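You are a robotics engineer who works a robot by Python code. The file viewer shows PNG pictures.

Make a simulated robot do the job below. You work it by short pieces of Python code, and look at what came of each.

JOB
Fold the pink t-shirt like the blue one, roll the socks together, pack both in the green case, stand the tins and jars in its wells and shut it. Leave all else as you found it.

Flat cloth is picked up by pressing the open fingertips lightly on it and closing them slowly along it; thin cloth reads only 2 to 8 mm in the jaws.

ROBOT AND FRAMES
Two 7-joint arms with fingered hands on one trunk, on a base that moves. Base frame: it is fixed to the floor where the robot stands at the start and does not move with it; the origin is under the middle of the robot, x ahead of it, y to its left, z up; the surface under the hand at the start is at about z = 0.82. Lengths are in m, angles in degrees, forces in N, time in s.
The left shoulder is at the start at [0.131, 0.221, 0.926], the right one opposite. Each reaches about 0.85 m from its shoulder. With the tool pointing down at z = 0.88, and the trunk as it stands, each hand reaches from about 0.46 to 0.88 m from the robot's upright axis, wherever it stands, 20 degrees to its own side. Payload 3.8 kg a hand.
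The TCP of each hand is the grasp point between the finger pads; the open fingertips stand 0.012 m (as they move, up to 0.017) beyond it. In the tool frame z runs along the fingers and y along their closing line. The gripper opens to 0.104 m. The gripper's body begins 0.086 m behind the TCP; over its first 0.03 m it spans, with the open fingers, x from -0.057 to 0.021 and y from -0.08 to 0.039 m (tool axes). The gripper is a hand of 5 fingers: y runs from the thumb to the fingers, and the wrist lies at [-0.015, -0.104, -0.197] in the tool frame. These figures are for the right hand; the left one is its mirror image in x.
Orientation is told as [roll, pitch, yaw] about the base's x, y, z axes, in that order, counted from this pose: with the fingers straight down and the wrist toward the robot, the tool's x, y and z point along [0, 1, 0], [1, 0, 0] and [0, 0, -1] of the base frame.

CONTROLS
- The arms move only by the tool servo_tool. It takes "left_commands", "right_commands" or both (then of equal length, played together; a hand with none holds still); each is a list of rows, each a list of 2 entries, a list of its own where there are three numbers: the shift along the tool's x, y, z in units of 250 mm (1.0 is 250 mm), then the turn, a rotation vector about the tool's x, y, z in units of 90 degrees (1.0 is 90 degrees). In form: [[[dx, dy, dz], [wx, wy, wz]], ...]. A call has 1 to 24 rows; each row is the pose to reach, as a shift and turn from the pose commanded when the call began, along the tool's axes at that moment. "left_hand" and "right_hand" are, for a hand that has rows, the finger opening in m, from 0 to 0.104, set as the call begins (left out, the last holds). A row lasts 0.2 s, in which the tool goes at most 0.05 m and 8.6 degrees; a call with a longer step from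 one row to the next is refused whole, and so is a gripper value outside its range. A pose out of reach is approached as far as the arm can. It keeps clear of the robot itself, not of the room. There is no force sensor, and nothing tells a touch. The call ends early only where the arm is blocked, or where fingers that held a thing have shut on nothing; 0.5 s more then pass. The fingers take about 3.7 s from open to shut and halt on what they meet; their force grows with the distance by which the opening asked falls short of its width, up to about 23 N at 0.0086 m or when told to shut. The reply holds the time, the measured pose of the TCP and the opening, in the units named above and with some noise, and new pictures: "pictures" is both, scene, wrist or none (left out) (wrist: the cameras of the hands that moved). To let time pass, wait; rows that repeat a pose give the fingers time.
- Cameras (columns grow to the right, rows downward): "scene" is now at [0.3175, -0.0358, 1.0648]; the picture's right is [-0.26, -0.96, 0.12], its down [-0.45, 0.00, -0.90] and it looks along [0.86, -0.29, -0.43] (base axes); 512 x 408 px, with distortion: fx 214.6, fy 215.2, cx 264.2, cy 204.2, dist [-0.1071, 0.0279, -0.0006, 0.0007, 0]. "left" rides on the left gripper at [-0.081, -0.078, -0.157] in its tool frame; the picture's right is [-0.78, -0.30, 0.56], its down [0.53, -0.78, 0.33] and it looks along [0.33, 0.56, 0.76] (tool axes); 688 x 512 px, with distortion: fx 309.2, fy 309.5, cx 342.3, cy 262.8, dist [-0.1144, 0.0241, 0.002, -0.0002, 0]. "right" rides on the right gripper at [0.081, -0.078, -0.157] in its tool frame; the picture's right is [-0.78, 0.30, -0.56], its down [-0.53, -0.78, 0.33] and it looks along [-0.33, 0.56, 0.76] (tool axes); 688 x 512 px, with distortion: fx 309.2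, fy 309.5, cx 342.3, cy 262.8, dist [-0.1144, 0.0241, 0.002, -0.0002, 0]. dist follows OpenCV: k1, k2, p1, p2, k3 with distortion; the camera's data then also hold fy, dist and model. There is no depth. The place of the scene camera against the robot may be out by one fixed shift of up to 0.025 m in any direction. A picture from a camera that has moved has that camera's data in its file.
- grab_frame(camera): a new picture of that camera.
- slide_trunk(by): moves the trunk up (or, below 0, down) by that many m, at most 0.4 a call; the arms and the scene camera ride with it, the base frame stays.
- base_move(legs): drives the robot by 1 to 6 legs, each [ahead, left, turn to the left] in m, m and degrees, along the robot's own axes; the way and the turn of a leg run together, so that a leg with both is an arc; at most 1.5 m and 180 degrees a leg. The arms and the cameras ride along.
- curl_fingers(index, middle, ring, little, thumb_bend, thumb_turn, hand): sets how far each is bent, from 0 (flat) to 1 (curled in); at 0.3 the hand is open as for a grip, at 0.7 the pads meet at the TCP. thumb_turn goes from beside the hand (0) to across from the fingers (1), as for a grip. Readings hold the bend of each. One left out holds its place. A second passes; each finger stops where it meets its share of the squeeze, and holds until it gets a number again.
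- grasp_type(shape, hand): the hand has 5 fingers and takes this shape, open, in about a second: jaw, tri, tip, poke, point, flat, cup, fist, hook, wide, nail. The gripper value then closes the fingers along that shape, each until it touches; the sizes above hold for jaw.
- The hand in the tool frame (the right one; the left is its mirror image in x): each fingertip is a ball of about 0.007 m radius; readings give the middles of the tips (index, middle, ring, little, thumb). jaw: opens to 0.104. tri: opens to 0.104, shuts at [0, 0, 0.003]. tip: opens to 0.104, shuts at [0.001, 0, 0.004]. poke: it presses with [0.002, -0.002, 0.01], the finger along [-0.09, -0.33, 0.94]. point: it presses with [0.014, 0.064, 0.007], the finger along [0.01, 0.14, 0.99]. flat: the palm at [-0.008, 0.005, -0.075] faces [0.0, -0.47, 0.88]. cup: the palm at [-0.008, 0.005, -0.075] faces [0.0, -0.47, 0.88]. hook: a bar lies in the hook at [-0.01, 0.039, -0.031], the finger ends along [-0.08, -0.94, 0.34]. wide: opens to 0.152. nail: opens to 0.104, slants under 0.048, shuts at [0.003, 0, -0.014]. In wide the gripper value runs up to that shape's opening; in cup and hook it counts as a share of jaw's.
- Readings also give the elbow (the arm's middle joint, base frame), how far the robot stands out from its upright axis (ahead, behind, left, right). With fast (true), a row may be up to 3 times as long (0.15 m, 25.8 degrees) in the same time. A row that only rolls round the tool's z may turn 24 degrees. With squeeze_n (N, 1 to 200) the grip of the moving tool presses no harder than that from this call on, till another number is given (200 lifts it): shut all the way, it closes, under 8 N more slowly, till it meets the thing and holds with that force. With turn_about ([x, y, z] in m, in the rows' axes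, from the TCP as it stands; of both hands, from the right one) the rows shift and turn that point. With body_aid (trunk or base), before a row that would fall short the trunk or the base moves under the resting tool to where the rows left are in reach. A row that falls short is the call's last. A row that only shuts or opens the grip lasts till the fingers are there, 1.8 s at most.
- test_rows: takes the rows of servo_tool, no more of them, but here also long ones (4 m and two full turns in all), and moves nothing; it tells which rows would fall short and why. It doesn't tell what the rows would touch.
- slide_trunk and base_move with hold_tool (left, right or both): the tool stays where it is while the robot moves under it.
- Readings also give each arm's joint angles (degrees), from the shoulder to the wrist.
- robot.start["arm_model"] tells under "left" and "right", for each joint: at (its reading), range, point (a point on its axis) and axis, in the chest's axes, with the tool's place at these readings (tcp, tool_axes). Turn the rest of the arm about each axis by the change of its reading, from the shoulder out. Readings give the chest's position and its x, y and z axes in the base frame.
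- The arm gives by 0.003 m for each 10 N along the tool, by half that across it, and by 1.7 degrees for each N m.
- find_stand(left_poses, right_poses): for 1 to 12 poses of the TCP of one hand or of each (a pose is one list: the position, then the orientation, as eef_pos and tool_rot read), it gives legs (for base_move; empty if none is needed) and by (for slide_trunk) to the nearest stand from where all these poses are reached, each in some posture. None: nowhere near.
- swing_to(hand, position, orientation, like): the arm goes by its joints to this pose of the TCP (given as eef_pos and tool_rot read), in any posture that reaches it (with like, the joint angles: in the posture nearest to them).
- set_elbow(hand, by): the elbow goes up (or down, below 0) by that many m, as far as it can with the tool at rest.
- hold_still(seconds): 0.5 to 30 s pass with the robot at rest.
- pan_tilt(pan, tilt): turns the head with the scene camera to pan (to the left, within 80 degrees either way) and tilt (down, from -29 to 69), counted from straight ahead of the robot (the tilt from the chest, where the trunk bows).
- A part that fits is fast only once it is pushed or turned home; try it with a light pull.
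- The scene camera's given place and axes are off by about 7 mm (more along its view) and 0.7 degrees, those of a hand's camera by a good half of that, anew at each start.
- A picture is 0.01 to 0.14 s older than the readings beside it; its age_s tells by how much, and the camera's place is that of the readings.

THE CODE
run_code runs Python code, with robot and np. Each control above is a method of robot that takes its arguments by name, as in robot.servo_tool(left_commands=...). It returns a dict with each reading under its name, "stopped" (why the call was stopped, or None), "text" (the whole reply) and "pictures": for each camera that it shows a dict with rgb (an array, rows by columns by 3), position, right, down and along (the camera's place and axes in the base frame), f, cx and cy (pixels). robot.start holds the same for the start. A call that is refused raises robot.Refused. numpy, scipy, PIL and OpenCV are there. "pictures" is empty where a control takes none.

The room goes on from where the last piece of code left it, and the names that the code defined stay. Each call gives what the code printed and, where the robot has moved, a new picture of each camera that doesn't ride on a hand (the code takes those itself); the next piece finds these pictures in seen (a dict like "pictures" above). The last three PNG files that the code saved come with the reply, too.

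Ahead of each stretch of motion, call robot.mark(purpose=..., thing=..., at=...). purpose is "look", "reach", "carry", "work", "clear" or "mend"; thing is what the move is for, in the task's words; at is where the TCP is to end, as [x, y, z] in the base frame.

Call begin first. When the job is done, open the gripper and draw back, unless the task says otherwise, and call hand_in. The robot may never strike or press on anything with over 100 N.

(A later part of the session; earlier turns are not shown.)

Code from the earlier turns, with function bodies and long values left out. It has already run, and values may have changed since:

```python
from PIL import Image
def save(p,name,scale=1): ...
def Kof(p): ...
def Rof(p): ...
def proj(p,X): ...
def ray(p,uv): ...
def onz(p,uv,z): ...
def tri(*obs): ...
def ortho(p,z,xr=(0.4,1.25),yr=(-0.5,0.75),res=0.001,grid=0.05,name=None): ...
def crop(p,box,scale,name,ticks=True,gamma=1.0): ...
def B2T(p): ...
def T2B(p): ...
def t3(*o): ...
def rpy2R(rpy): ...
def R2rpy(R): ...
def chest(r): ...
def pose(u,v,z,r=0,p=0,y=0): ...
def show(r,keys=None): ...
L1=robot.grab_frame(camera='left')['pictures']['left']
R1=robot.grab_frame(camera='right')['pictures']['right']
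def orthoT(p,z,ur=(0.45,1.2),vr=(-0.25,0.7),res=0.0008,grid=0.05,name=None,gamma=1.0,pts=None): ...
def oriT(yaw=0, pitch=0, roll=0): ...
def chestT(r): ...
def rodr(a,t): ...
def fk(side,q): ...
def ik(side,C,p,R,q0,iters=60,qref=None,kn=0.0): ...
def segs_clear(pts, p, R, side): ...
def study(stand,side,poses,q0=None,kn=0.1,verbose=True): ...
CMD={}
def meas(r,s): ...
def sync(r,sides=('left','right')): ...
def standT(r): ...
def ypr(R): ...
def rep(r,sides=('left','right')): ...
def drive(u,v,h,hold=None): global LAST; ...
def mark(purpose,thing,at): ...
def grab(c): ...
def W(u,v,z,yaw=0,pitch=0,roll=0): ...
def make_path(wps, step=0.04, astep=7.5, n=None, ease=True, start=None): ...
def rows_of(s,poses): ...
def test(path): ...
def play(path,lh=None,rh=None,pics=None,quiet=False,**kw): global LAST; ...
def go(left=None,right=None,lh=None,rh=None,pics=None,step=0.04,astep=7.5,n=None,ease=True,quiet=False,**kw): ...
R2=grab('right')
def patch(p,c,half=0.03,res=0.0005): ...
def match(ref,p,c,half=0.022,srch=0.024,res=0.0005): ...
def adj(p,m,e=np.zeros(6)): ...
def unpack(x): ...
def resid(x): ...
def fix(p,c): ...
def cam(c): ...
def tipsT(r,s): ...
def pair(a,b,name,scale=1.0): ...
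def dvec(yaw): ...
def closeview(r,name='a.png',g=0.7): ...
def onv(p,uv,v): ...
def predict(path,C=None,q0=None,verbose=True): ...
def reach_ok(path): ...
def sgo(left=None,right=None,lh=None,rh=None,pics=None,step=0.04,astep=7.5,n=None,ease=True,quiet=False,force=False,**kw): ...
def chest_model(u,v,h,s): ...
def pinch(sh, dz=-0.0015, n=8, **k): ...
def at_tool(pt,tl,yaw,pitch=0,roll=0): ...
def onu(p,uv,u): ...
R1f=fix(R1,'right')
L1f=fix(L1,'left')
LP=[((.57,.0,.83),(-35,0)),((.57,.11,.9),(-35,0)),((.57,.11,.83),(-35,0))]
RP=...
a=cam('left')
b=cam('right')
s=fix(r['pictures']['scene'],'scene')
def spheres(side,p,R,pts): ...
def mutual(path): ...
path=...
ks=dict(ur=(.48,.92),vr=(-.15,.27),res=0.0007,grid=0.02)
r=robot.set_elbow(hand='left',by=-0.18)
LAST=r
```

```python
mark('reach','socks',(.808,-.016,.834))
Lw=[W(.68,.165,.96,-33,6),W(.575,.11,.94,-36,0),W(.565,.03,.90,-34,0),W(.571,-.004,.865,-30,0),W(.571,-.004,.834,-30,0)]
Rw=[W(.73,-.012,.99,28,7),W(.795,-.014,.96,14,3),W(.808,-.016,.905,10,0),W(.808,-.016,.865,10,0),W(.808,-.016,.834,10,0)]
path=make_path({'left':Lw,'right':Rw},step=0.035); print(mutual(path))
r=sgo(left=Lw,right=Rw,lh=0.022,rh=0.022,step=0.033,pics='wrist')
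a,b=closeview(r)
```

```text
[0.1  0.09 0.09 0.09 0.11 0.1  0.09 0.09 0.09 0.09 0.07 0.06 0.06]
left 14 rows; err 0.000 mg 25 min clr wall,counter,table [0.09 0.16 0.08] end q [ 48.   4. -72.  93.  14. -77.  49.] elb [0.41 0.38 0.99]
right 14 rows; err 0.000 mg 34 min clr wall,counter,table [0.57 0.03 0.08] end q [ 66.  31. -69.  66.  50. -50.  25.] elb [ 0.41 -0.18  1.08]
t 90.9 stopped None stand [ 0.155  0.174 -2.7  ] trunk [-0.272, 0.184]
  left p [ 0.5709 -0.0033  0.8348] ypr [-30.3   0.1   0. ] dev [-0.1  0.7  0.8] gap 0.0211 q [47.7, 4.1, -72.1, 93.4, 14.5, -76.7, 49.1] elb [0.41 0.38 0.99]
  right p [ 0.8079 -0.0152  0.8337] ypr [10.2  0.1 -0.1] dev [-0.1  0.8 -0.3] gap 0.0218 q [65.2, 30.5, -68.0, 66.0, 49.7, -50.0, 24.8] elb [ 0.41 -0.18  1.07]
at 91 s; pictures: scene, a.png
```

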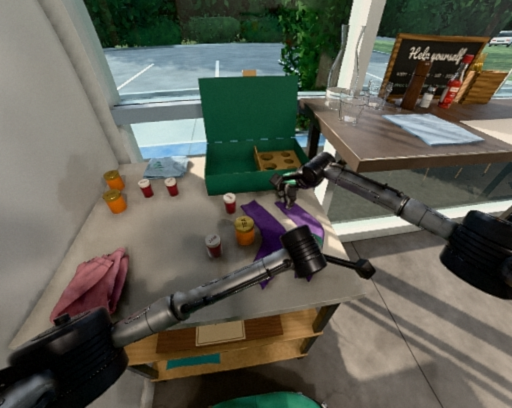

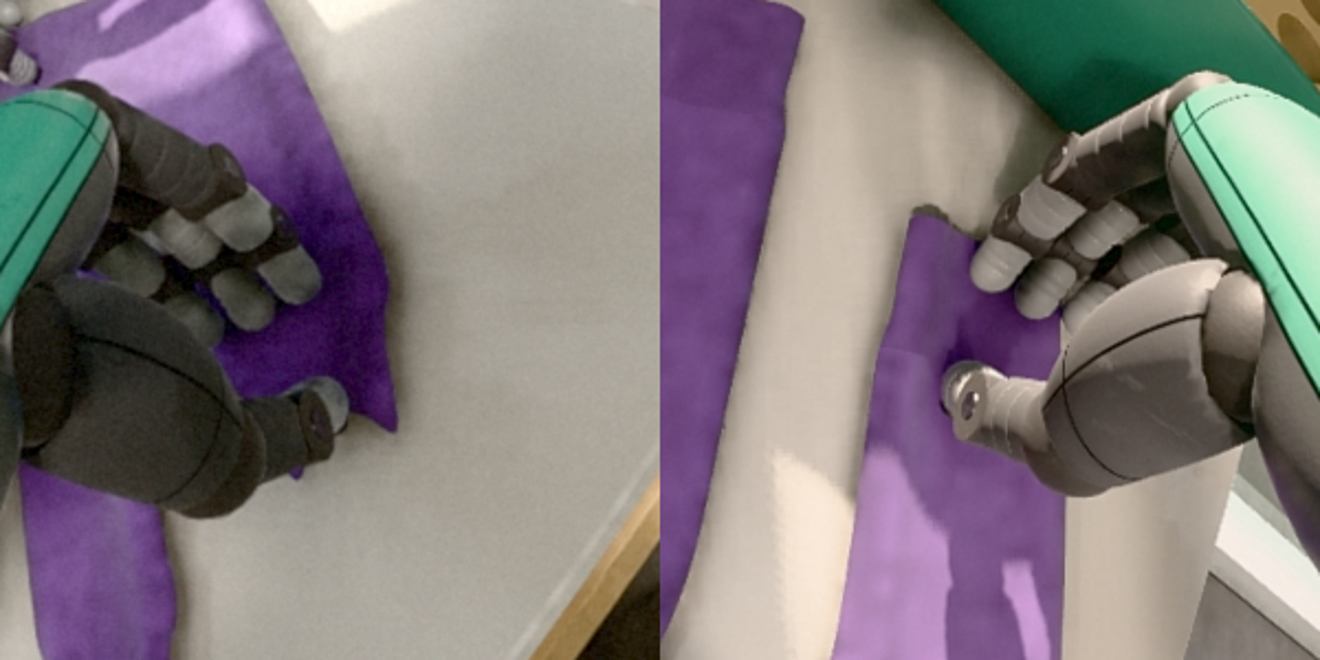

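```python
mark('carry','socks',(.808,.02,.91))
r=pinch({'left':0.0,'right':0.0},dz=-0.002,n=7,pics='wrist')
_=closeview(r,'a.png')
r=sgo(left=[W(.571,.0,.86,-30),W(.571,.035,.912,-30)],right=[W(.808,-.012,.86,10),W(.810,.023,.912,10)],step=0.025,pics='wrist')
a,b=fix(r['pictures']['left'],'left'),fix(r['pictures']['right'],'right')
pair(a,b,'b.png')
```

```text
t 92.7 stopped None stand [ 0.155  0.174 -2.7  ] trunk [-0.272, 0.184]
  left p [ 0.5711 -0.0037  0.8345] ypr [-30.3   0.3   0. ] dev [0.1 0.3 2.5] gap 0.0 q [47.6, 4.1, -72.1, 93.3, 14.4, -76.5, 49.2] elb [0.41 0.38 0.99]
  right p [ 0.8078 -0.015   0.8323] ypr [10.2  0.1 -0.1] dev [-0.2  1.   0.3] gap 0.0 q [65.1, 30.4, -68.0, 65.9, 49.5, -49.8, 24.8] elb [ 0.41 -0.18  1.07]
left 5 rows; err 0.000 mg 26 min clr wall,counter,table [0.19 0.16 0.09] end q [ 51.   9. -66. 106.  21. -87.  47.] elb [0.42 0.4  1.  ]
right 5 rows; err 0.000 mg 51 min clr wall,counter,table [0.53 0.03 0.09] end q [ 71.  29. -67.  72.  50. -60.  29.] elb [ 0.43 -0.18  1.1 ]
t 94.4 stopped None stand [ 0.155  0.174 -2.7  ] trunk [-0.272, 0.184]
  left p [0.5713 0.0356 0.912 ] ypr [-30.2   0.1  -0. ] dev [ 0.3  0.6 -0. ] gap 0.0 q [51.5, 9.6, -65.9, 106.6, 21.3, -87.4, 46.8] elb [0.42 0.41 1.  ]
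  right p [0.8101 0.0236 0.9118] ypr [10.1  0.1 -0.2] dev [ 0.1  0.6 -0.2] gap 0.0 q [72.0, 29.2, -67.6, 72.0, 50.1, -60.2, 29.5] elb [ 0.43 -0.18  1.1 ]
at 94 s; pictures: scene, a.png, b.png
```

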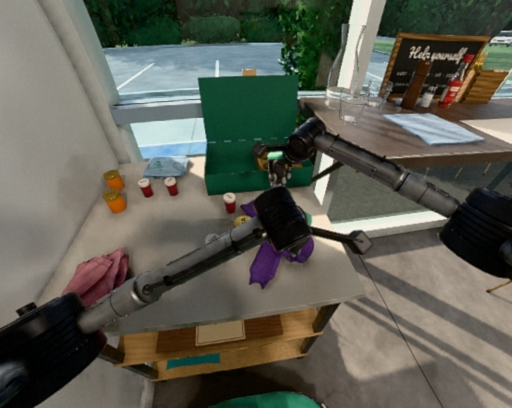

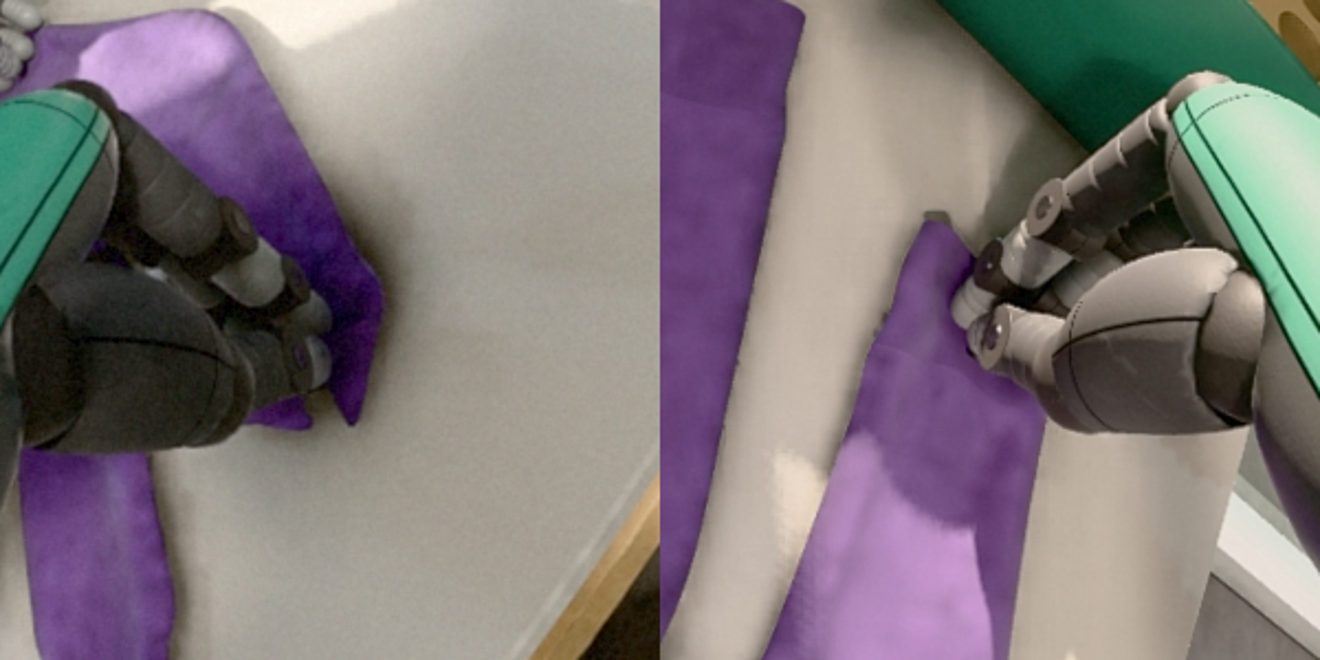

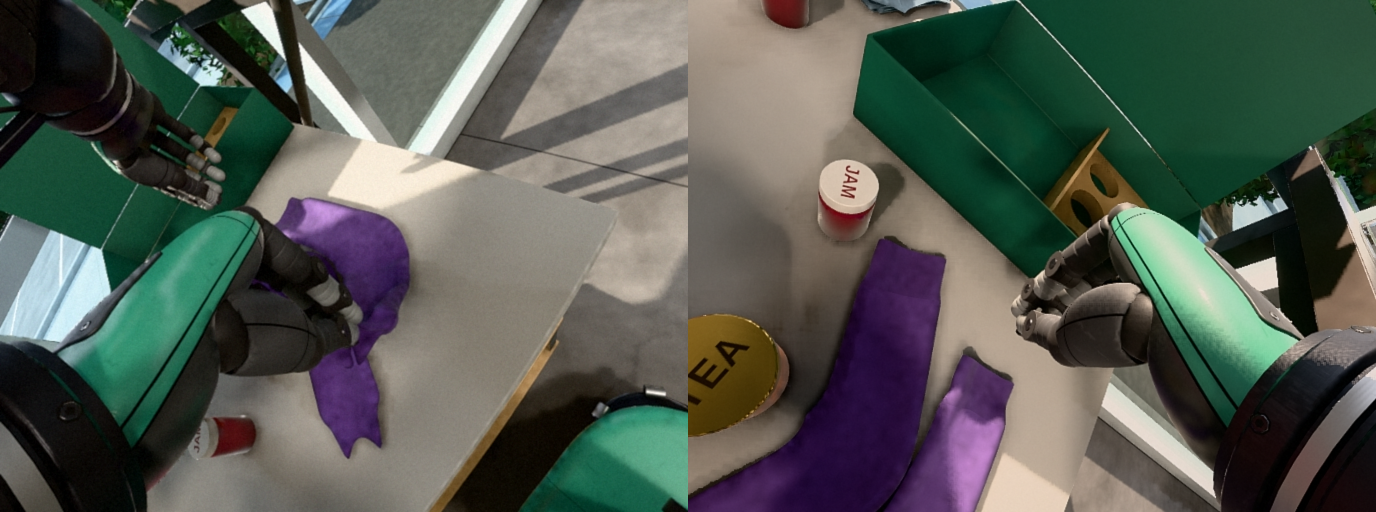

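```python
Image.fromarray(np.hstack([orthoT(a,0.827,**ks),orthoT(b,0.827,**ks)])).save('a.png')
def T_on(p,uv,z): return B2T(onz(p,uv,z)).round(4)
print([T_on(b,uv,0.828) for uv in [(966-688,351),(1012-688,383),(880-688,238),(945-688,257)]],[T_on(a,uv,0.828) for uv in [(291,199)]])
crop(a,(240,170,440,470),3.2,'b.png',gamma=0.7)
```

```text
[array([0.7936, 0.0219, 0.828 ]), array([ 0.7955, -0.0281,  0.828 ]), array([0.8218, 0.1328, 0.828 ]), array([0.8472, 0.0839, 0.828 ])] [array([ 0.796 , -0.0279,  0.828 ])]
at 94 s; pictures: a.png, b.png
```

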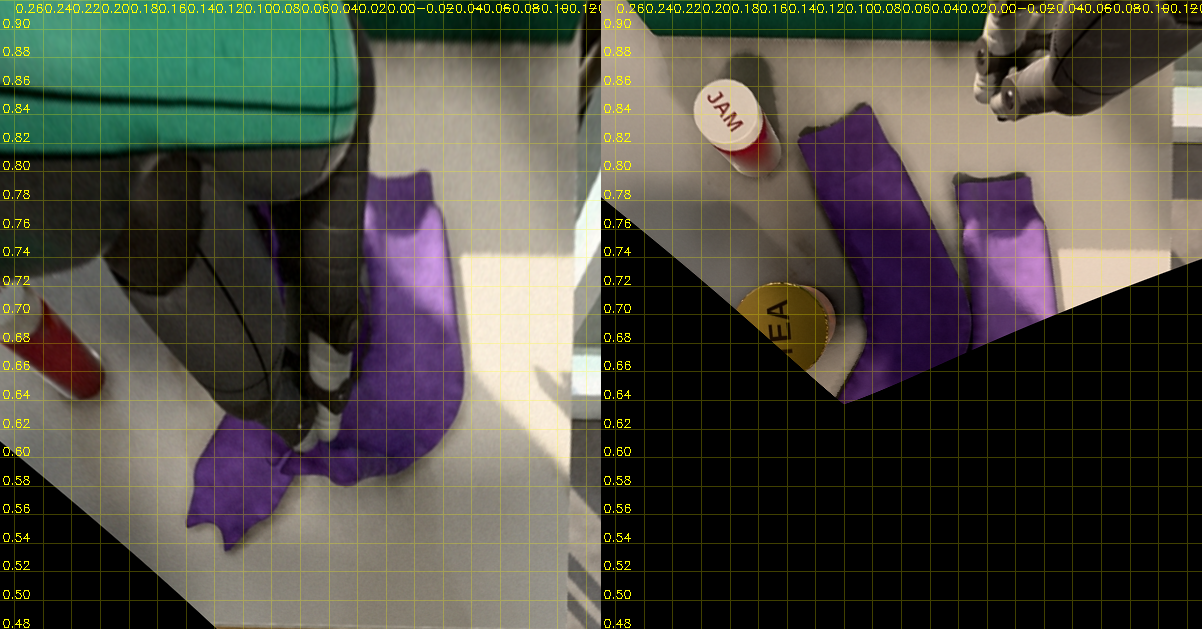

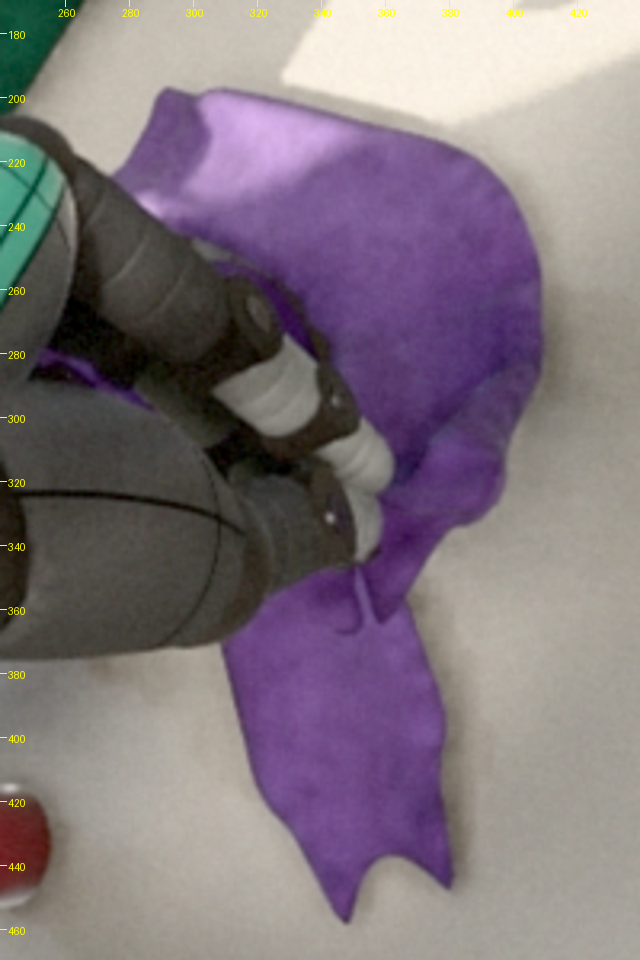

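```python
mark('mend','socks',(.769,-.002,.830))
Rw=[W(.78,.002,.88,4),W(.769,-.002,.85,3),W(.769,-.002,.8305,3)]
print(mutual(make_path({'right':Rw})))
r=sgo(right=Rw,rh=0.035,step=0.016,pics='wrist')
b0=fix(r['pictures']['right'],'right')
r=pinch({'right':0.0},dz=-0.0015,n=8,pics='wrist')
b1=fix(r['pictures']['right'],'right')
im=np.hstack([b0['rgb'][170:470,190:490],b1['rgb'][170:470,190:490]])
Image.fromarray((255*(im/255.)**0.8).astype(np.uint8)).resize((1200,600),Image.BICUBIC).save('a.png')
```

```text
[0.08 0.06 0.04 0.03]
right 8 rows; err 0.000 mg 53 min clr wall,counter,table [0.53 0.06 0.08] end q [ 63.  35. -70.  80.  40. -56.  44.] elb [ 0.39 -0.2   1.07]
t 96.5 stopped None stand [ 0.155  0.174 -2.7  ] trunk [-0.272, 0.184]
  right p [ 0.7694 -0.0011  0.8319] ypr [3.2 0.1 0.1] dev [0.4 0.9 1.4] gap 0.0348 q [61.9, 35.1, -68.9, 79.9, 39.3, -56.5, 43.0] elb [ 0.39 -0.2   1.07]
t 98.7 stopped None stand [ 0.155  0.174 -2.7  ] trunk [-0.272, 0.184]
  right p [0.7689 0.0001 0.8322] ypr [3.2 0.1 0.1] dev [-0.1  2.1  3.2] gap 0.0 q [61.9, 35.0, -68.9, 79.9, 39.4, -56.5, 43.0] elb [ 0.39 -0.2   1.07]
at 99 s; pictures: scene, a.png
```

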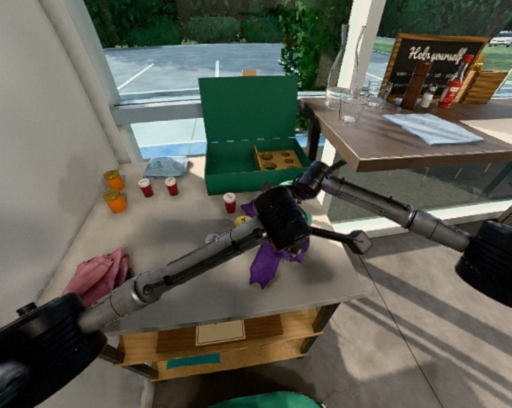

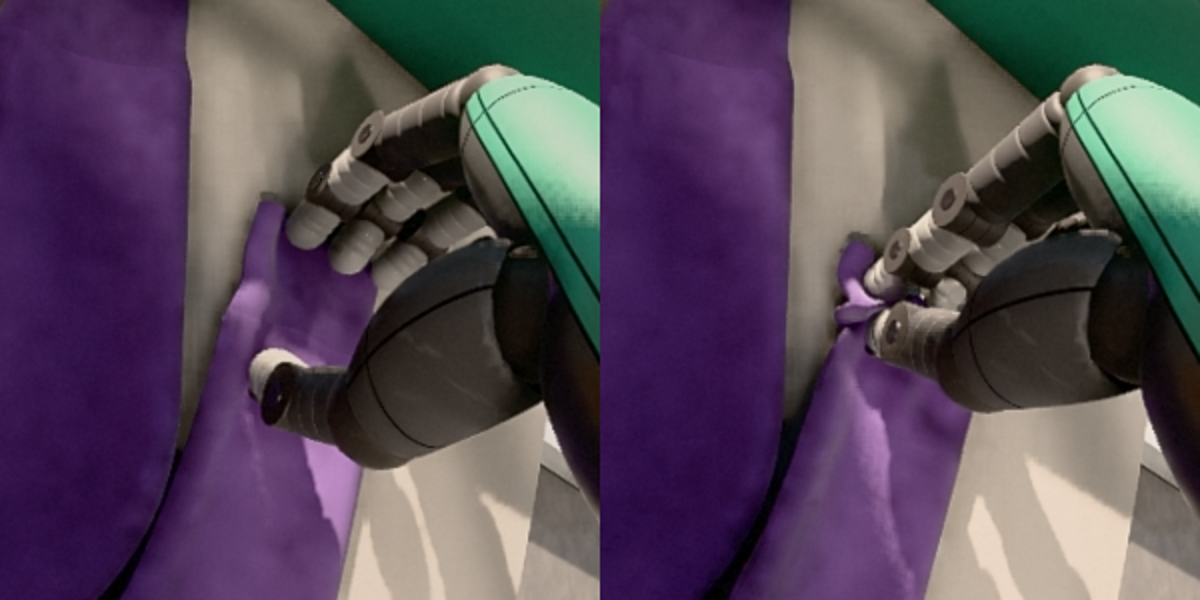

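```python
mark('carry','socks',(.798,.092,.846))
r=sgo(left=[W(.580,.035,.912,-30),W(.587,.05,.908,-30)],right=[W(.778,.006,.87,8),W(.800,.043,.908,18)],step=0.022,pics='wrist')
a,b=fix(r['pictures']['left'],'left'),fix(r['pictures']['right'],'right')
pair(a,b,'b.png')
```

```text
left 6 rows; err 0.000 mg 27 min clr wall,counter,table [0.18 0.19 0.14] end q [ 51.  12. -65. 106.  23. -85.  45.] elb [0.42 0.42 1.01]
right 6 rows; err 0.000 mg 51 min clr wall,counter,table [0.53 0.06 0.09] end q [ 71.  29. -67.  73.  54. -58.  21.] elb [ 0.42 -0.18  1.1 ]
t 100.5 stopped None stand [ 0.155  0.174 -2.7  ] trunk [-0.272, 0.184]
  left p [0.5874 0.0508 0.9079] ypr [-30.2   0.1   0.1] dev [ 0.4  0.8 -0.1] gap 0.0 q [51.2, 12.0, -64.5, 106.0, 22.6, -85.2, 44.6] elb [0.42 0.42 1.01]
  right p [0.8003 0.0434 0.9078] ypr [18.  -0.   0.2] dev [ 0.3  0.4 -0.2] gap 0.0 q [71.1, 28.9, -67.4, 72.7, 54.3, -58.2, 21.6] elb [ 0.43 -0.18  1.1 ]
at 101 s; pictures: scene, b.png
```

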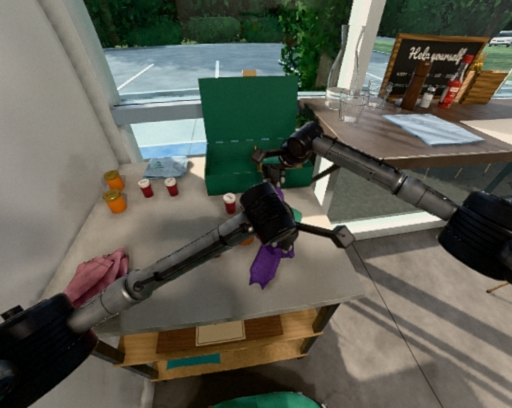

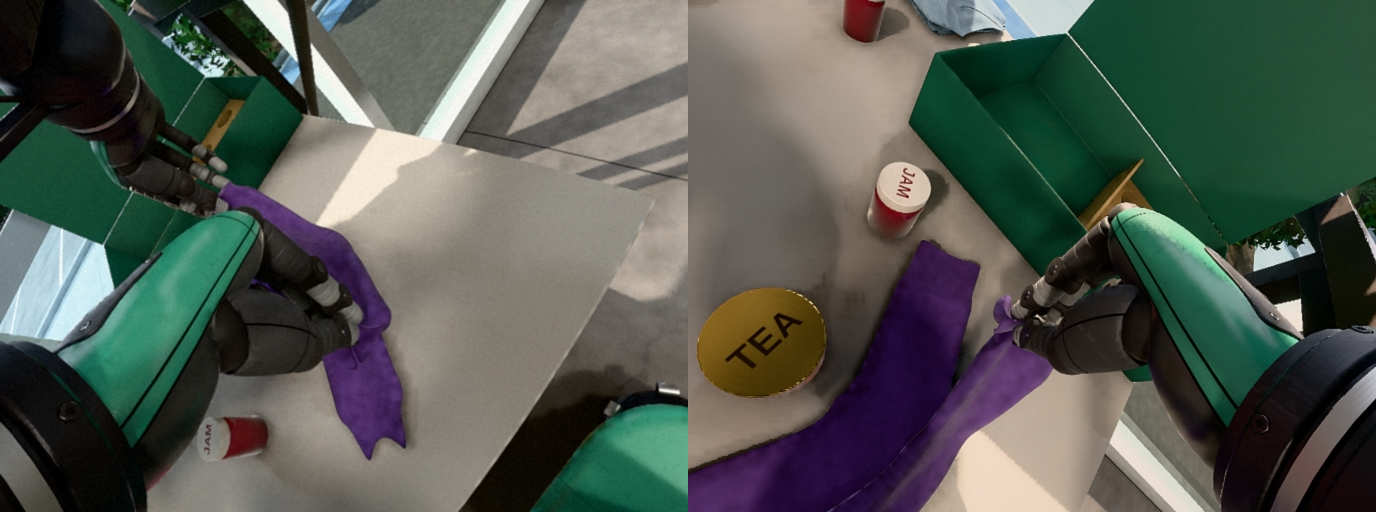

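```python
r=sgo(left=[W(.587,.082,.878,-30),W(.587,.099,.843,-29)],right=[W(.799,.075,.878,20),W(.798,.092,.843,21)],step=0.02,pics='wrist')
a,b=fix(r['pictures']['left'],'left'),fix(r['pictures']['right'],'right')
pair(a,b,'b.png')
```

```text
left 6 rows; err 0.000 mg 30 min clr wall,counter,table [0.13 0.21 0.09] end q [ 44.  22. -66. 108.  19. -76.  45.] elb [0.39 0.47 0.99]
right 6 rows; err 0.000 mg 44 min clr wall,counter,table [0.48 0.08 0.09] end q [ 67.  21. -71.  65.  50. -51.  21.] elb [ 0.43 -0.14  1.07]
t 103.0 stopped None stand [ 0.155  0.174 -2.7  ] trunk [-0.272, 0.184]
  left p [0.5868 0.1006 0.8427] ypr [-29.2   0.1   0. ] dev [-0.2  1.6 -0.3] gap 0.0 q [43.6, 21.7, -65.3, 108.6, 19.2, -76.2, 44.3] elb [0.39 0.47 0.99]
  right p [0.7981 0.0933 0.8434] ypr [21.   0.1 -0.2] dev [0.1 1.3 0.4] gap 0.0 q [66.9, 20.8, -70.0, 65.0, 49.5, -51.6, 21.4] elb [ 0.43 -0.14  1.07]
at 103 s; pictures: scene, b.png
```

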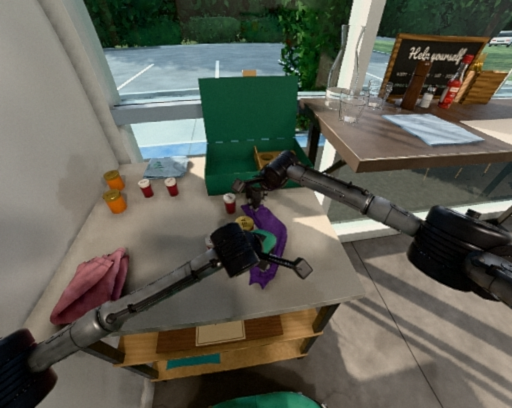

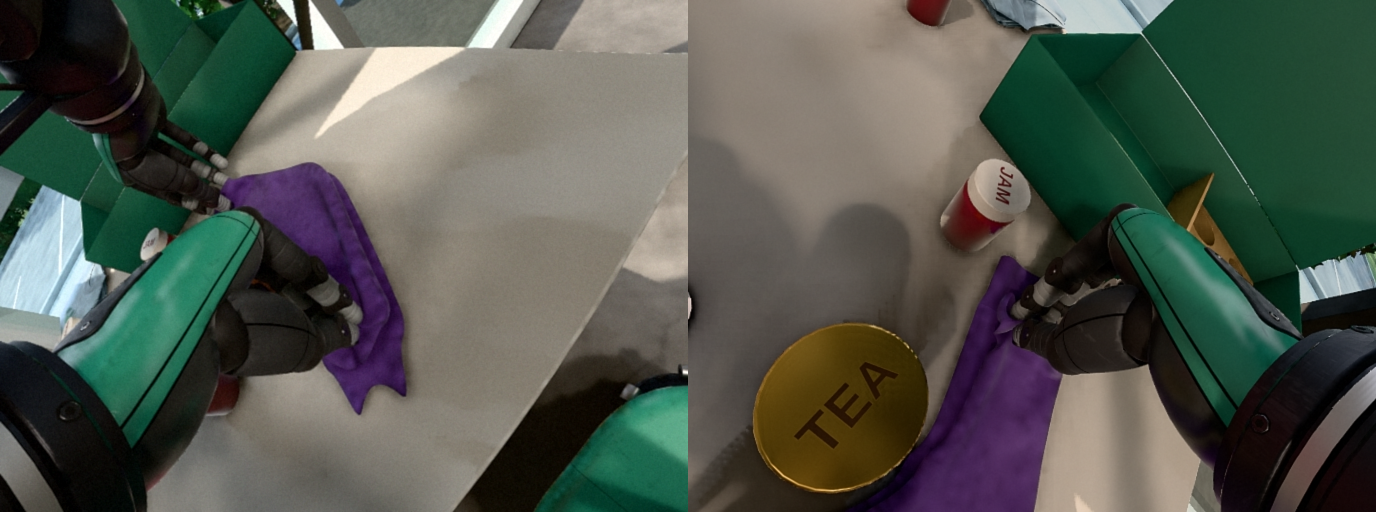

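```python
mark('clear','socks',(.60,.08,.94))
r=sgo(left=[W(.577,.104,.845,-29)],right=[W(.812,.097,.845,21)],lh=0.024,rh=0.034,n=7,ease=False,quiet=True)
Lw=[W(.573,.108,.89,-29),W(.56,.22,.95,-30,3),W(.57,.33,.96,-35,8)]
Rw=[W(.812,.095,.885,21),W(.75,.07,.945,5,3),W(.60,.08,.94,-24,12)]
path=make_path({'left':Lw,'right':Rw}); print(mutual(path))
r=sgo(left=Lw,right=Rw,pics='wrist')
a,b=fix(r['pictures']['left'],'left'),fix(r['pictures']['right'],'right')
pair(a,b,'b.png')
ks=dict(ur=(.48,.90),vr=(-.05,.25),res=0.0006,grid=0.02,gamma=0.7)
Image.fromarray(np.hstack([orthoT(a,0.83,**ks),orthoT(b,0.83,**ks)])).save('a.png')
```

```text
[0.08 0.08 0.08 0.08 0.08 0.08 0.08 0.08 0.09 0.09]
left 10 rows; err 0.000 mg 4 min clr wall,counter,table [-0.08  0.25  0.11] end q [ 27.  78. -32. 139.  56. -51.  28.] elb [0.27 0.67 1.14]
right 10 rows; err 0.000 mg 5 min clr wall,counter,table [0.42 0.1  0.11] end q [  61.   33.  -75.  125.   14. -110.   92.] elb [ 0.39 -0.19  1.06]
Traceback (most recent call last):
  File "code59", line 7, in <module>
    r=sgo(left=Lw,right=Rw,pics='wrist')
  File "code30", line 25, in sgo
    raise RuntimeError('not played')
RuntimeError: not played
at 105 s; pictures: scene
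```

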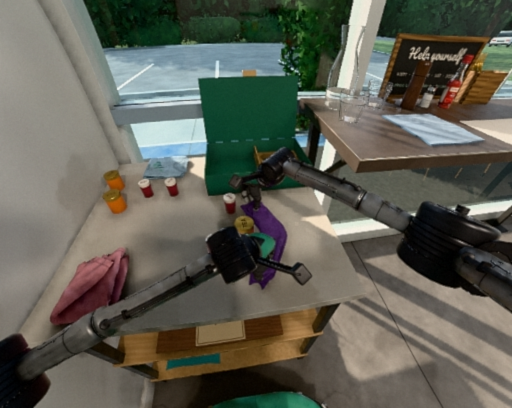

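```python
Rw=[W(.812,.095,.885,21),W(.75,.07,.945,5,3),W(.61,.08,.93,-24,12)]
for end in [W(.74,.31,.95,-20,0),W(.76,.30,.95,-40,0),W(.78,.30,.96,-55,0),W(.78,.33,.95,-30,-5),W(.80,.33,.96,-10,5)]:
    Lw=[W(.573,.108,.89,-29),W(.64,.21,.95,-29,0),end]
    path=make_path({'left':Lw,'right':Rw}); print(end[0],ypr(end[1]),mutual(path).min()); predict({'left':path['left']})
```

```text
[0.74 0.31 0.95] [-20.  -0.   0.] 0.01
left 10 rows; err 0.000 mg 25 min clr wall,counter,table [0.04 0.25 0.11] end q [ 53.  40. -43.  99.  46. -75.  23.] elb [0.4  0.56 1.05]
[0.76 0.3  0.95] [-40.  -0.   0.] 0.01
left 10 rows; err 0.000 mg 24 min clr wall,counter,table [0.04 0.25 0.11] end q [ 57.  37. -43.  87.  61. -70.  -4.] elb [0.42 0.54 1.06]
[0.78 0.3  0.96] [-55.  -0.   0.] 0.03
left 11 rows; err 0.000 mg 24 min clr wall,counter,table [0.04 0.25 0.11] end q [ 64.  32. -44.  74.  72. -73. -27.] elb [0.44 0.52 1.08]
[0.78 0.33 0.95] [-30.  -5.   0.] 0.02
left 11 rows; err 0.000 mg 24 min clr wall,counter,table [0.04 0.25 0.11] end q [ 61.  35. -44.  80.  56. -75.   2.] elb [0.43 0.53 1.07]
[0.8  0.33 0.96] [-10.   5.  -0.] 0.01
left 11 rows; err 0.000 mg 25 min clr wall,counter,table [0.04 0.25 0.11] end q [ 56.  35. -43.  89.  38. -71.  27.] elb [0.42 0.54 1.06]
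at 105 s; pictures: none, as the robot has not moved
```

```python
def segs_clear(pts,p,R,side):
    c,rad=spheres(side,p,R,pts)
    def box(lo,hi): return (np.linalg.norm(np.maximum(0,np.maximum(np.array(lo)-c,c-np.array(hi))),axis=1)-rad)
    keep=np.ones(len(c),bool); keep[17:20]=False
    return (0.645-c[:,1]-rad).min(), box((0.675,-2,0.97),(1.2,-0.152,1.055)).min(), box((0.49,-0.14,0.785),(1.2,0.66,0.82))[keep].min()
Lw=[W(.573,.108,.88,-29),W(.56,.113,.895,-28,6),W(.545,.122,.895,-27,14)]
Rw=[W(.812,.095,.89,21),W(.70,-.03,.93,32,10),W(.56,-.11,.92,58,25)]
path=make_path({'left':Lw,'right':Rw}); print(mutual(path))
mark('reach','socks',(.545,.122,.895))
r=sgo(left=Lw,right=Rw,pics='wrist')
a,b=fix(r['pictures']['left'],'left'),fix(r['pictures']['right'],'right')
pair(a,b,'b.png')
ks=dict(ur=(.48,.90),vr=(-.05,.25),res=0.0006,grid=0.02,gamma=0.7)
Image.fromarray(np.hstack([orthoT(a,0.83,**ks),orthoT(b,0.83,**ks)])).save('a.png')
```

```text
[0.08 0.09 0.07 0.07 0.08 0.11 0.12 0.14 0.15 0.16 0.17]
left 11 rows; err 0.000 mg 14 min clr wall,counter,table [0.07 0.24 0.09] end q [ 38.  31. -67. 129.   3. -77.  54.] elb [0.36 0.52 0.98]
right 11 rows; err 0.000 mg 6 min clr wall,counter,table [0.47 0.02 0.09] end q [ 36.  92. -56. 112. 157. -35. -93.] elb [ 0.19 -0.34  1.19]
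t 107.8 stopped None stand [ 0.155  0.174 -2.7  ] trunk [-0.272, 0.184]
  left p [0.5458 0.1224 0.8953] ypr [-27.2  13.8  -0.2] dev [0.8 0.4 0.3] gap 0.0259 q [37.9, 31.7, -67.0, 129.3, 3.8, -76.7, 53.9] elb [0.36 0.52 0.98]
  right p [ 0.56   -0.1089  0.9198] ypr [58.1 25.   0. ] dev [-0.   1.1 -0.2] gap 0.0359 q [35.5, 91.9, -55.9, 111.8, 156.9, -34.7, -92.8] elb [ 0.19 -0.34  1.19]
at 108 s; pictures: scene, b.png, a.png
```

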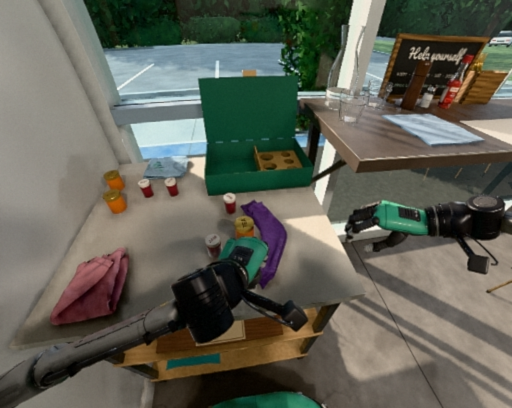

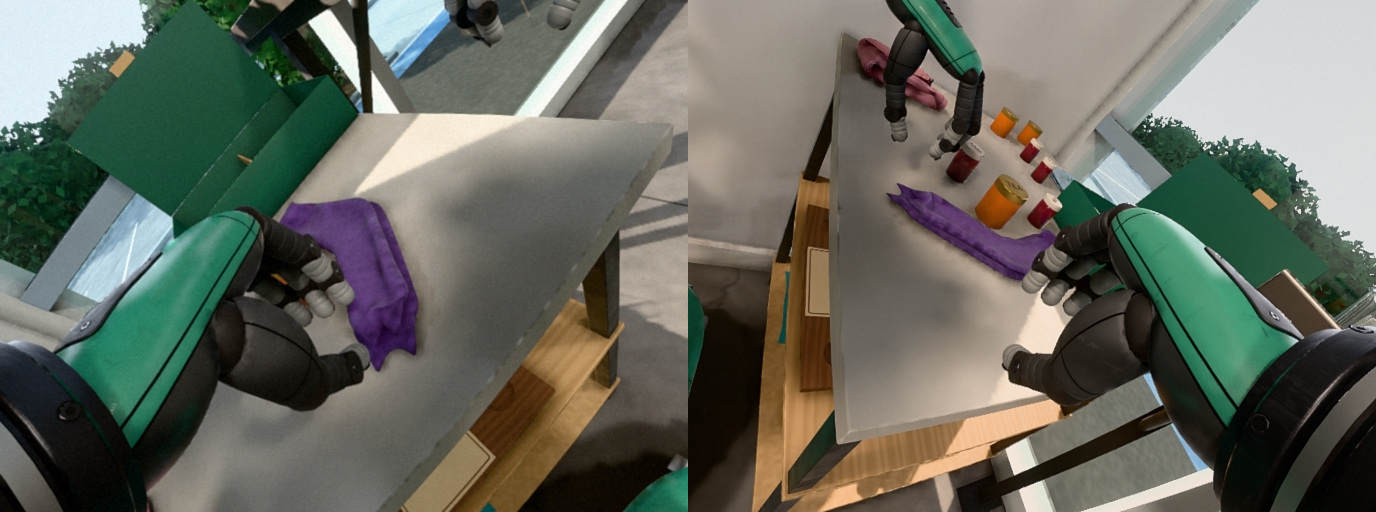

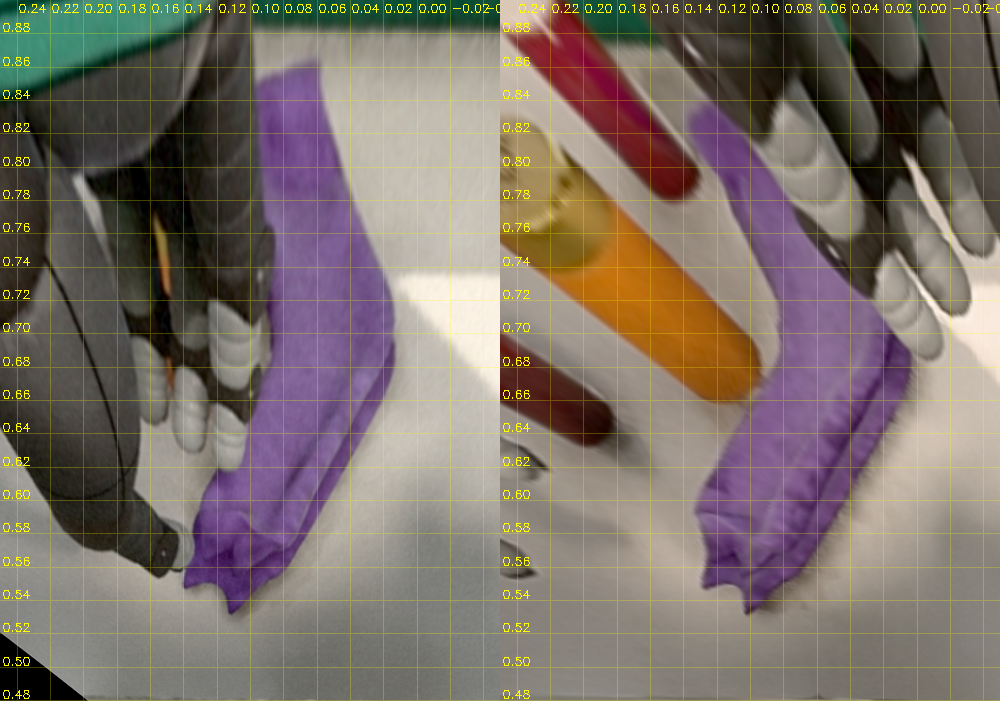

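```python
def side(name='a.png',box=(130,90,370,290),sc=4,c=None):
    b=cam('right')
    if c is not None:
        uv=proj(b,T2B(c)); box=(int(uv[0]-100),int(uv[1]-110),int(uv[0]+100),int(uv[1]+60))
    crop(b,box,sc,name,gamma=0.6); return b
def both(r,c,name='a.png'):
    a=fix(r['pictures']['left'],'left') if 'left' in r['pictures'] else cam('left'); b=cam('right')
    uv=proj(b,T2B(np.array(c,float))); x0=int(np.clip(uv[0]-80,0,528)); y0=int(np.clip(uv[1]-100,0,352))
    A=Image.fromarray(a['rgb'][150:470,230:550]).resize((640,640),Image.BICUBIC); B=Image.fromarray(b['rgb'][y0:y0+160,x0:x0+160]).resize((640,640),Image.BICUBIC)
    Image.fromarray((255*(np.hstack([A,B])/255.)**0.6).astype(np.uint8)).save(name); return a,b
mark('work','socks',(.574,.106,.833))
g=at_tool((.550,.118,.8275),(0,-.027,.004),-28,4); print(g[0])
r=sgo(left=[(g[0]+[0,0,.025],g[1]),g],lh=0.04,step=0.016,pics='wrist'); _=both(r,(.58,.1,.83),'a.png')
r=pinch({'left':0.010},dz=-0.0005,n=9,pics='wrist'); _=both(r,(.58,.1,.83),'b.png')
```

```text
[0.5735 0.1055 0.8334]
left 6 rows; err 0.000 mg 17 min clr wall,counter,table [0.08 0.24 0.06] end q [ 40.  25. -68. 113.  12. -74.  49.] elb [0.38 0.48 0.98]
t 109.3 stopped None stand [ 0.155  0.174 -2.7  ] trunk [-0.272, 0.184]
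  left p [0.5741 0.1061 0.8344] ypr [-28.    3.9  -0.1] dev [0.5 0.6 1. ] gap 0.0396 q [41.0, 25.0, -67.7, 112.9, 13.0, -73.6, 49.1] elb [0.38 0.48 0.98]
t 113.3 stopped None stand [ 0.155  0.174 -2.7  ] trunk [-0.272, 0.184]
  left p [0.5819 0.101  0.8355] ypr [-28.    4.   -0.1] dev [-0.5  0.2  2.6] gap 0.0 q [41.7, 23.7, -67.3, 111.0, 13.5, -73.1, 48.4] elb [0.38 0.48 0.98]
at 114 s; pictures: scene, a.png, b.png
```

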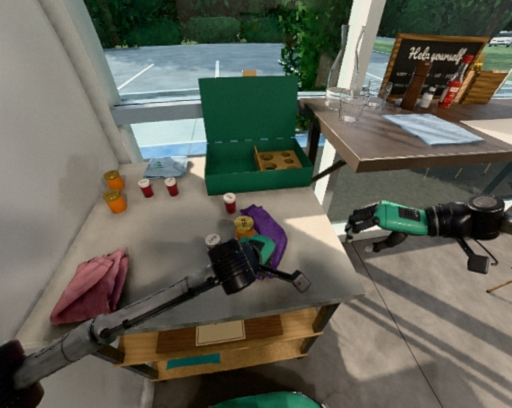

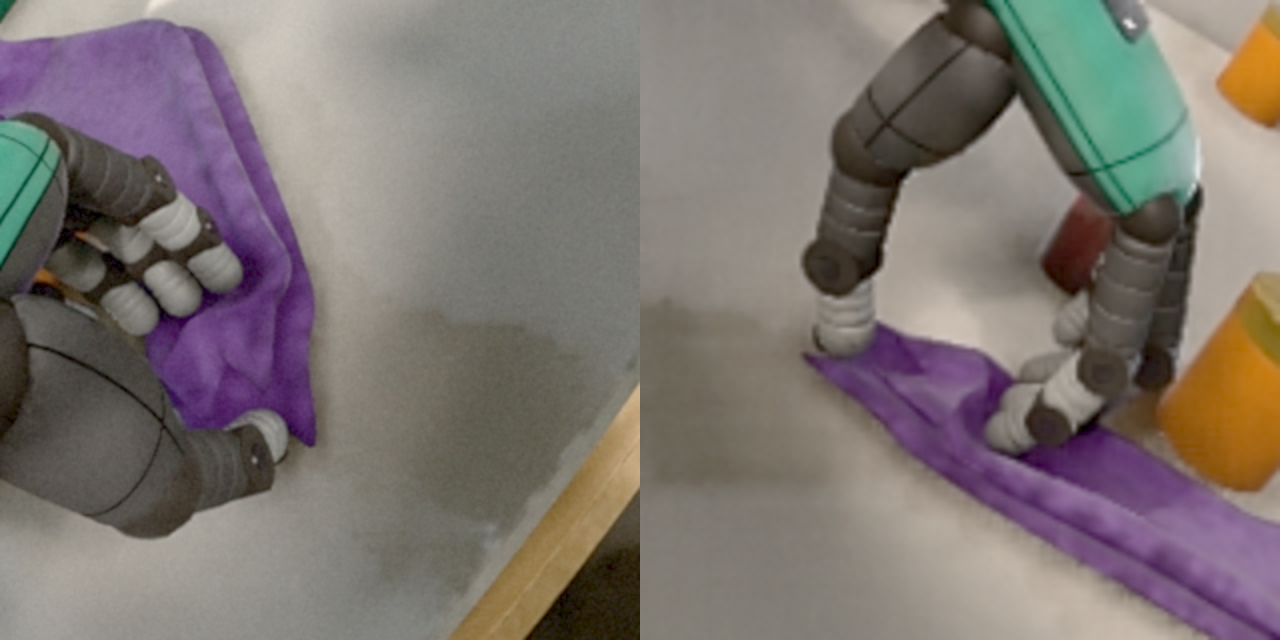

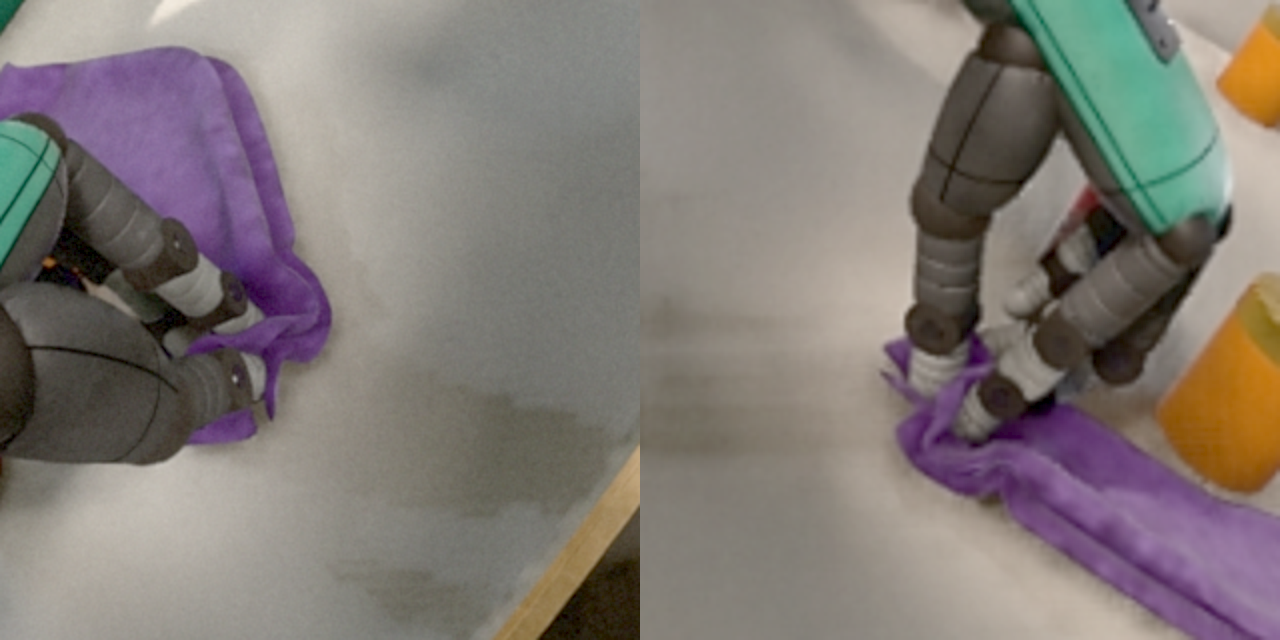

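```python
a,b=_
uv=proj(b,T2B(np.array([.58,.1,.83]))); x0=int(uv[0]-80); y0=int(uv[1]-100)
p,R=meas(LAST,'left')
def intool(px,x):
    uv=(x0+(px[0]-640)/4-0.4,y0+px[1]/4-0.4); d=R.T@B2T(ray(b,uv)); o=R.T@(B2T(b['position'])-p); return (o+d*(x-o[0])/d[0]).round(3)
for n,px,x in [('tip',(975,420),-.006),('DIP',(1000,395),-.013),('PIP',(1058,342),-.014),('MCP',(1185,235),-.012),('thumb tip',(930,375),0),('thumb IP',(930,325),-.009),('thumb MCP',(945,205),-.005),('ring PIP',(1118,362),.025)]:
    print(n,intool(px,x))
print(LAST['left_fingertips'],LAST['left_bend'])
```

```text
tip [-0.006  0.004  0.006]
DIP [-0.013  0.006 -0.009]
PIP [-0.014  0.013 -0.034]
MCP [-0.012  0.028 -0.079]
thumb tip [ 0.    -0.014  0.003]
thumb IP [-0.009 -0.019 -0.016]
thumb MCP [-0.005 -0.03  -0.049]
ring PIP [ 0.025  0.033 -0.018]
[[-0.0072, 0.0054, 0.0056], [0.0099, 0.0029, 0.0046], [0.0272, 0.0003, -0.0004], [0.0418, 0.0009, -0.0123], [-0.0014, -0.008, 0.0041]] [0.67, 0.71, 0.72, 0.72, 0.7, 1.0]
at 114 s; pictures: none, as the robot has not moved
```

```python
Lw=[W(.555,.096,.860,-26,-8),W(.52,.085,.868,-22,-33),W(.535,.079,.864,-22,-52),W(.549,.073,.848,-22,-61)]
print(mutual(make_path({'left':Lw})))
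r=sgo(left=Lw,step=0.02,astep=7,pics='wrist'); a,b=both(r,(.56,.07,.83),'a.png'); save(b,'b.png',1.3)
```

```text
[0.15 0.14 0.13 0.12 0.1  0.09 0.07 0.05 0.03 0.02]
left 11 rows; err 0.000 mg 3 min clr wall,counter,table [0.12 0.1  0.04] end q [  64.  -17.  -57.   37.   51. -109.   28.] elb [0.44 0.27 1.07]
t 118.4 stopped None stand [ 0.155  0.174 -2.7  ] trunk [-0.272, 0.184]
  left p [0.5489 0.0733 0.8482] ypr [-22.1 -60.9   0. ] dev [-0.1  0.3  0.2] gap 0.0 q [71.8, -13.7, -78.0, 37.6, 74.9, -102.7, 31.8] elb [0.45 0.29 1.09]
at 118 s; pictures: scene, a.png, b.png
```

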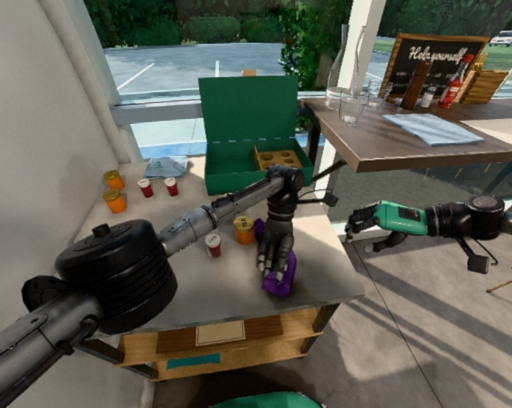

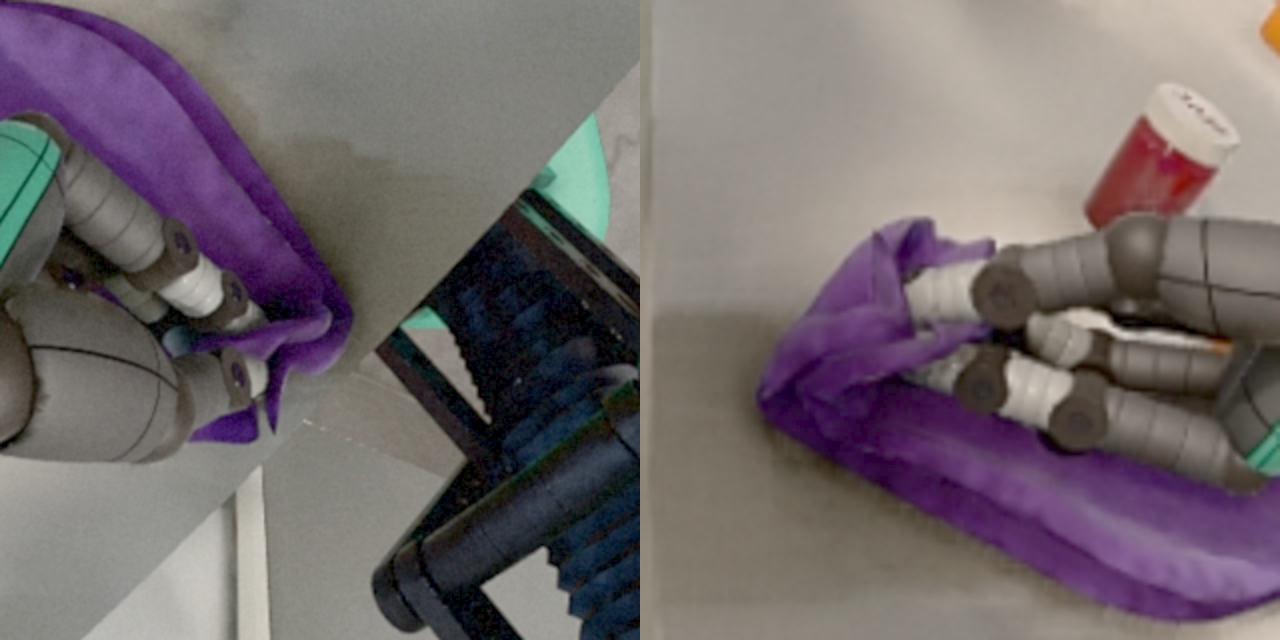

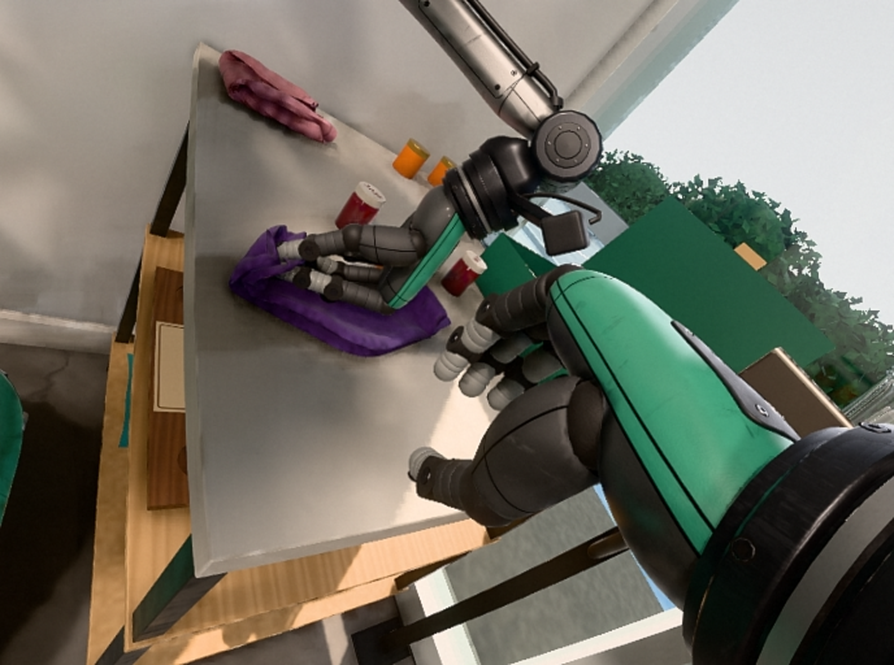

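```python
r=sgo(left=[W(.568,.065,.846,-24,-55)],right=[W(.53,-.14,.92,58,25)],step=0.012,quiet=True)
r=sgo(left=[W(.567,.0655,.855,-24,-53)],lh=0.018,n=4,ease=False,quiet=True)
Lw=[W(.590,.054,.865,-26,-42),W(.575,.058,.90,-24,-15),W(.535,.078,.885,-20,15)]
r=sgo(left=Lw,step=0.025,pics='wrist'); a,b=both(r,(.56,.07,.83),'a.png')
Image.fromarray(np.hstack([orthoT(a,0.835,**ks),orthoT(b,0.835,**ks)])).save('b.png')
```

```text
left 11 rows; err 0.000 mg 13 min clr wall,counter,table [0.13 0.1  0.06] end q [  77.   21. -104.  123.   12.  -84.   95.] elb [0.47 0.46 1.1 ]
t 123.9 stopped None stand [ 0.155  0.174 -2.7  ] trunk [-0.272, 0.184]
  left p [0.5346 0.0787 0.8853] ypr [-19.8  15.   -0.4] dev [-0.4  0.7  0.3] gap 0.0192 q [76.5, 21.5, -103.3, 122.9, 11.9, -84.0, 94.3] elb [0.47 0.46 1.1 ]
at 124 s; pictures: scene, a.png, b.png
```

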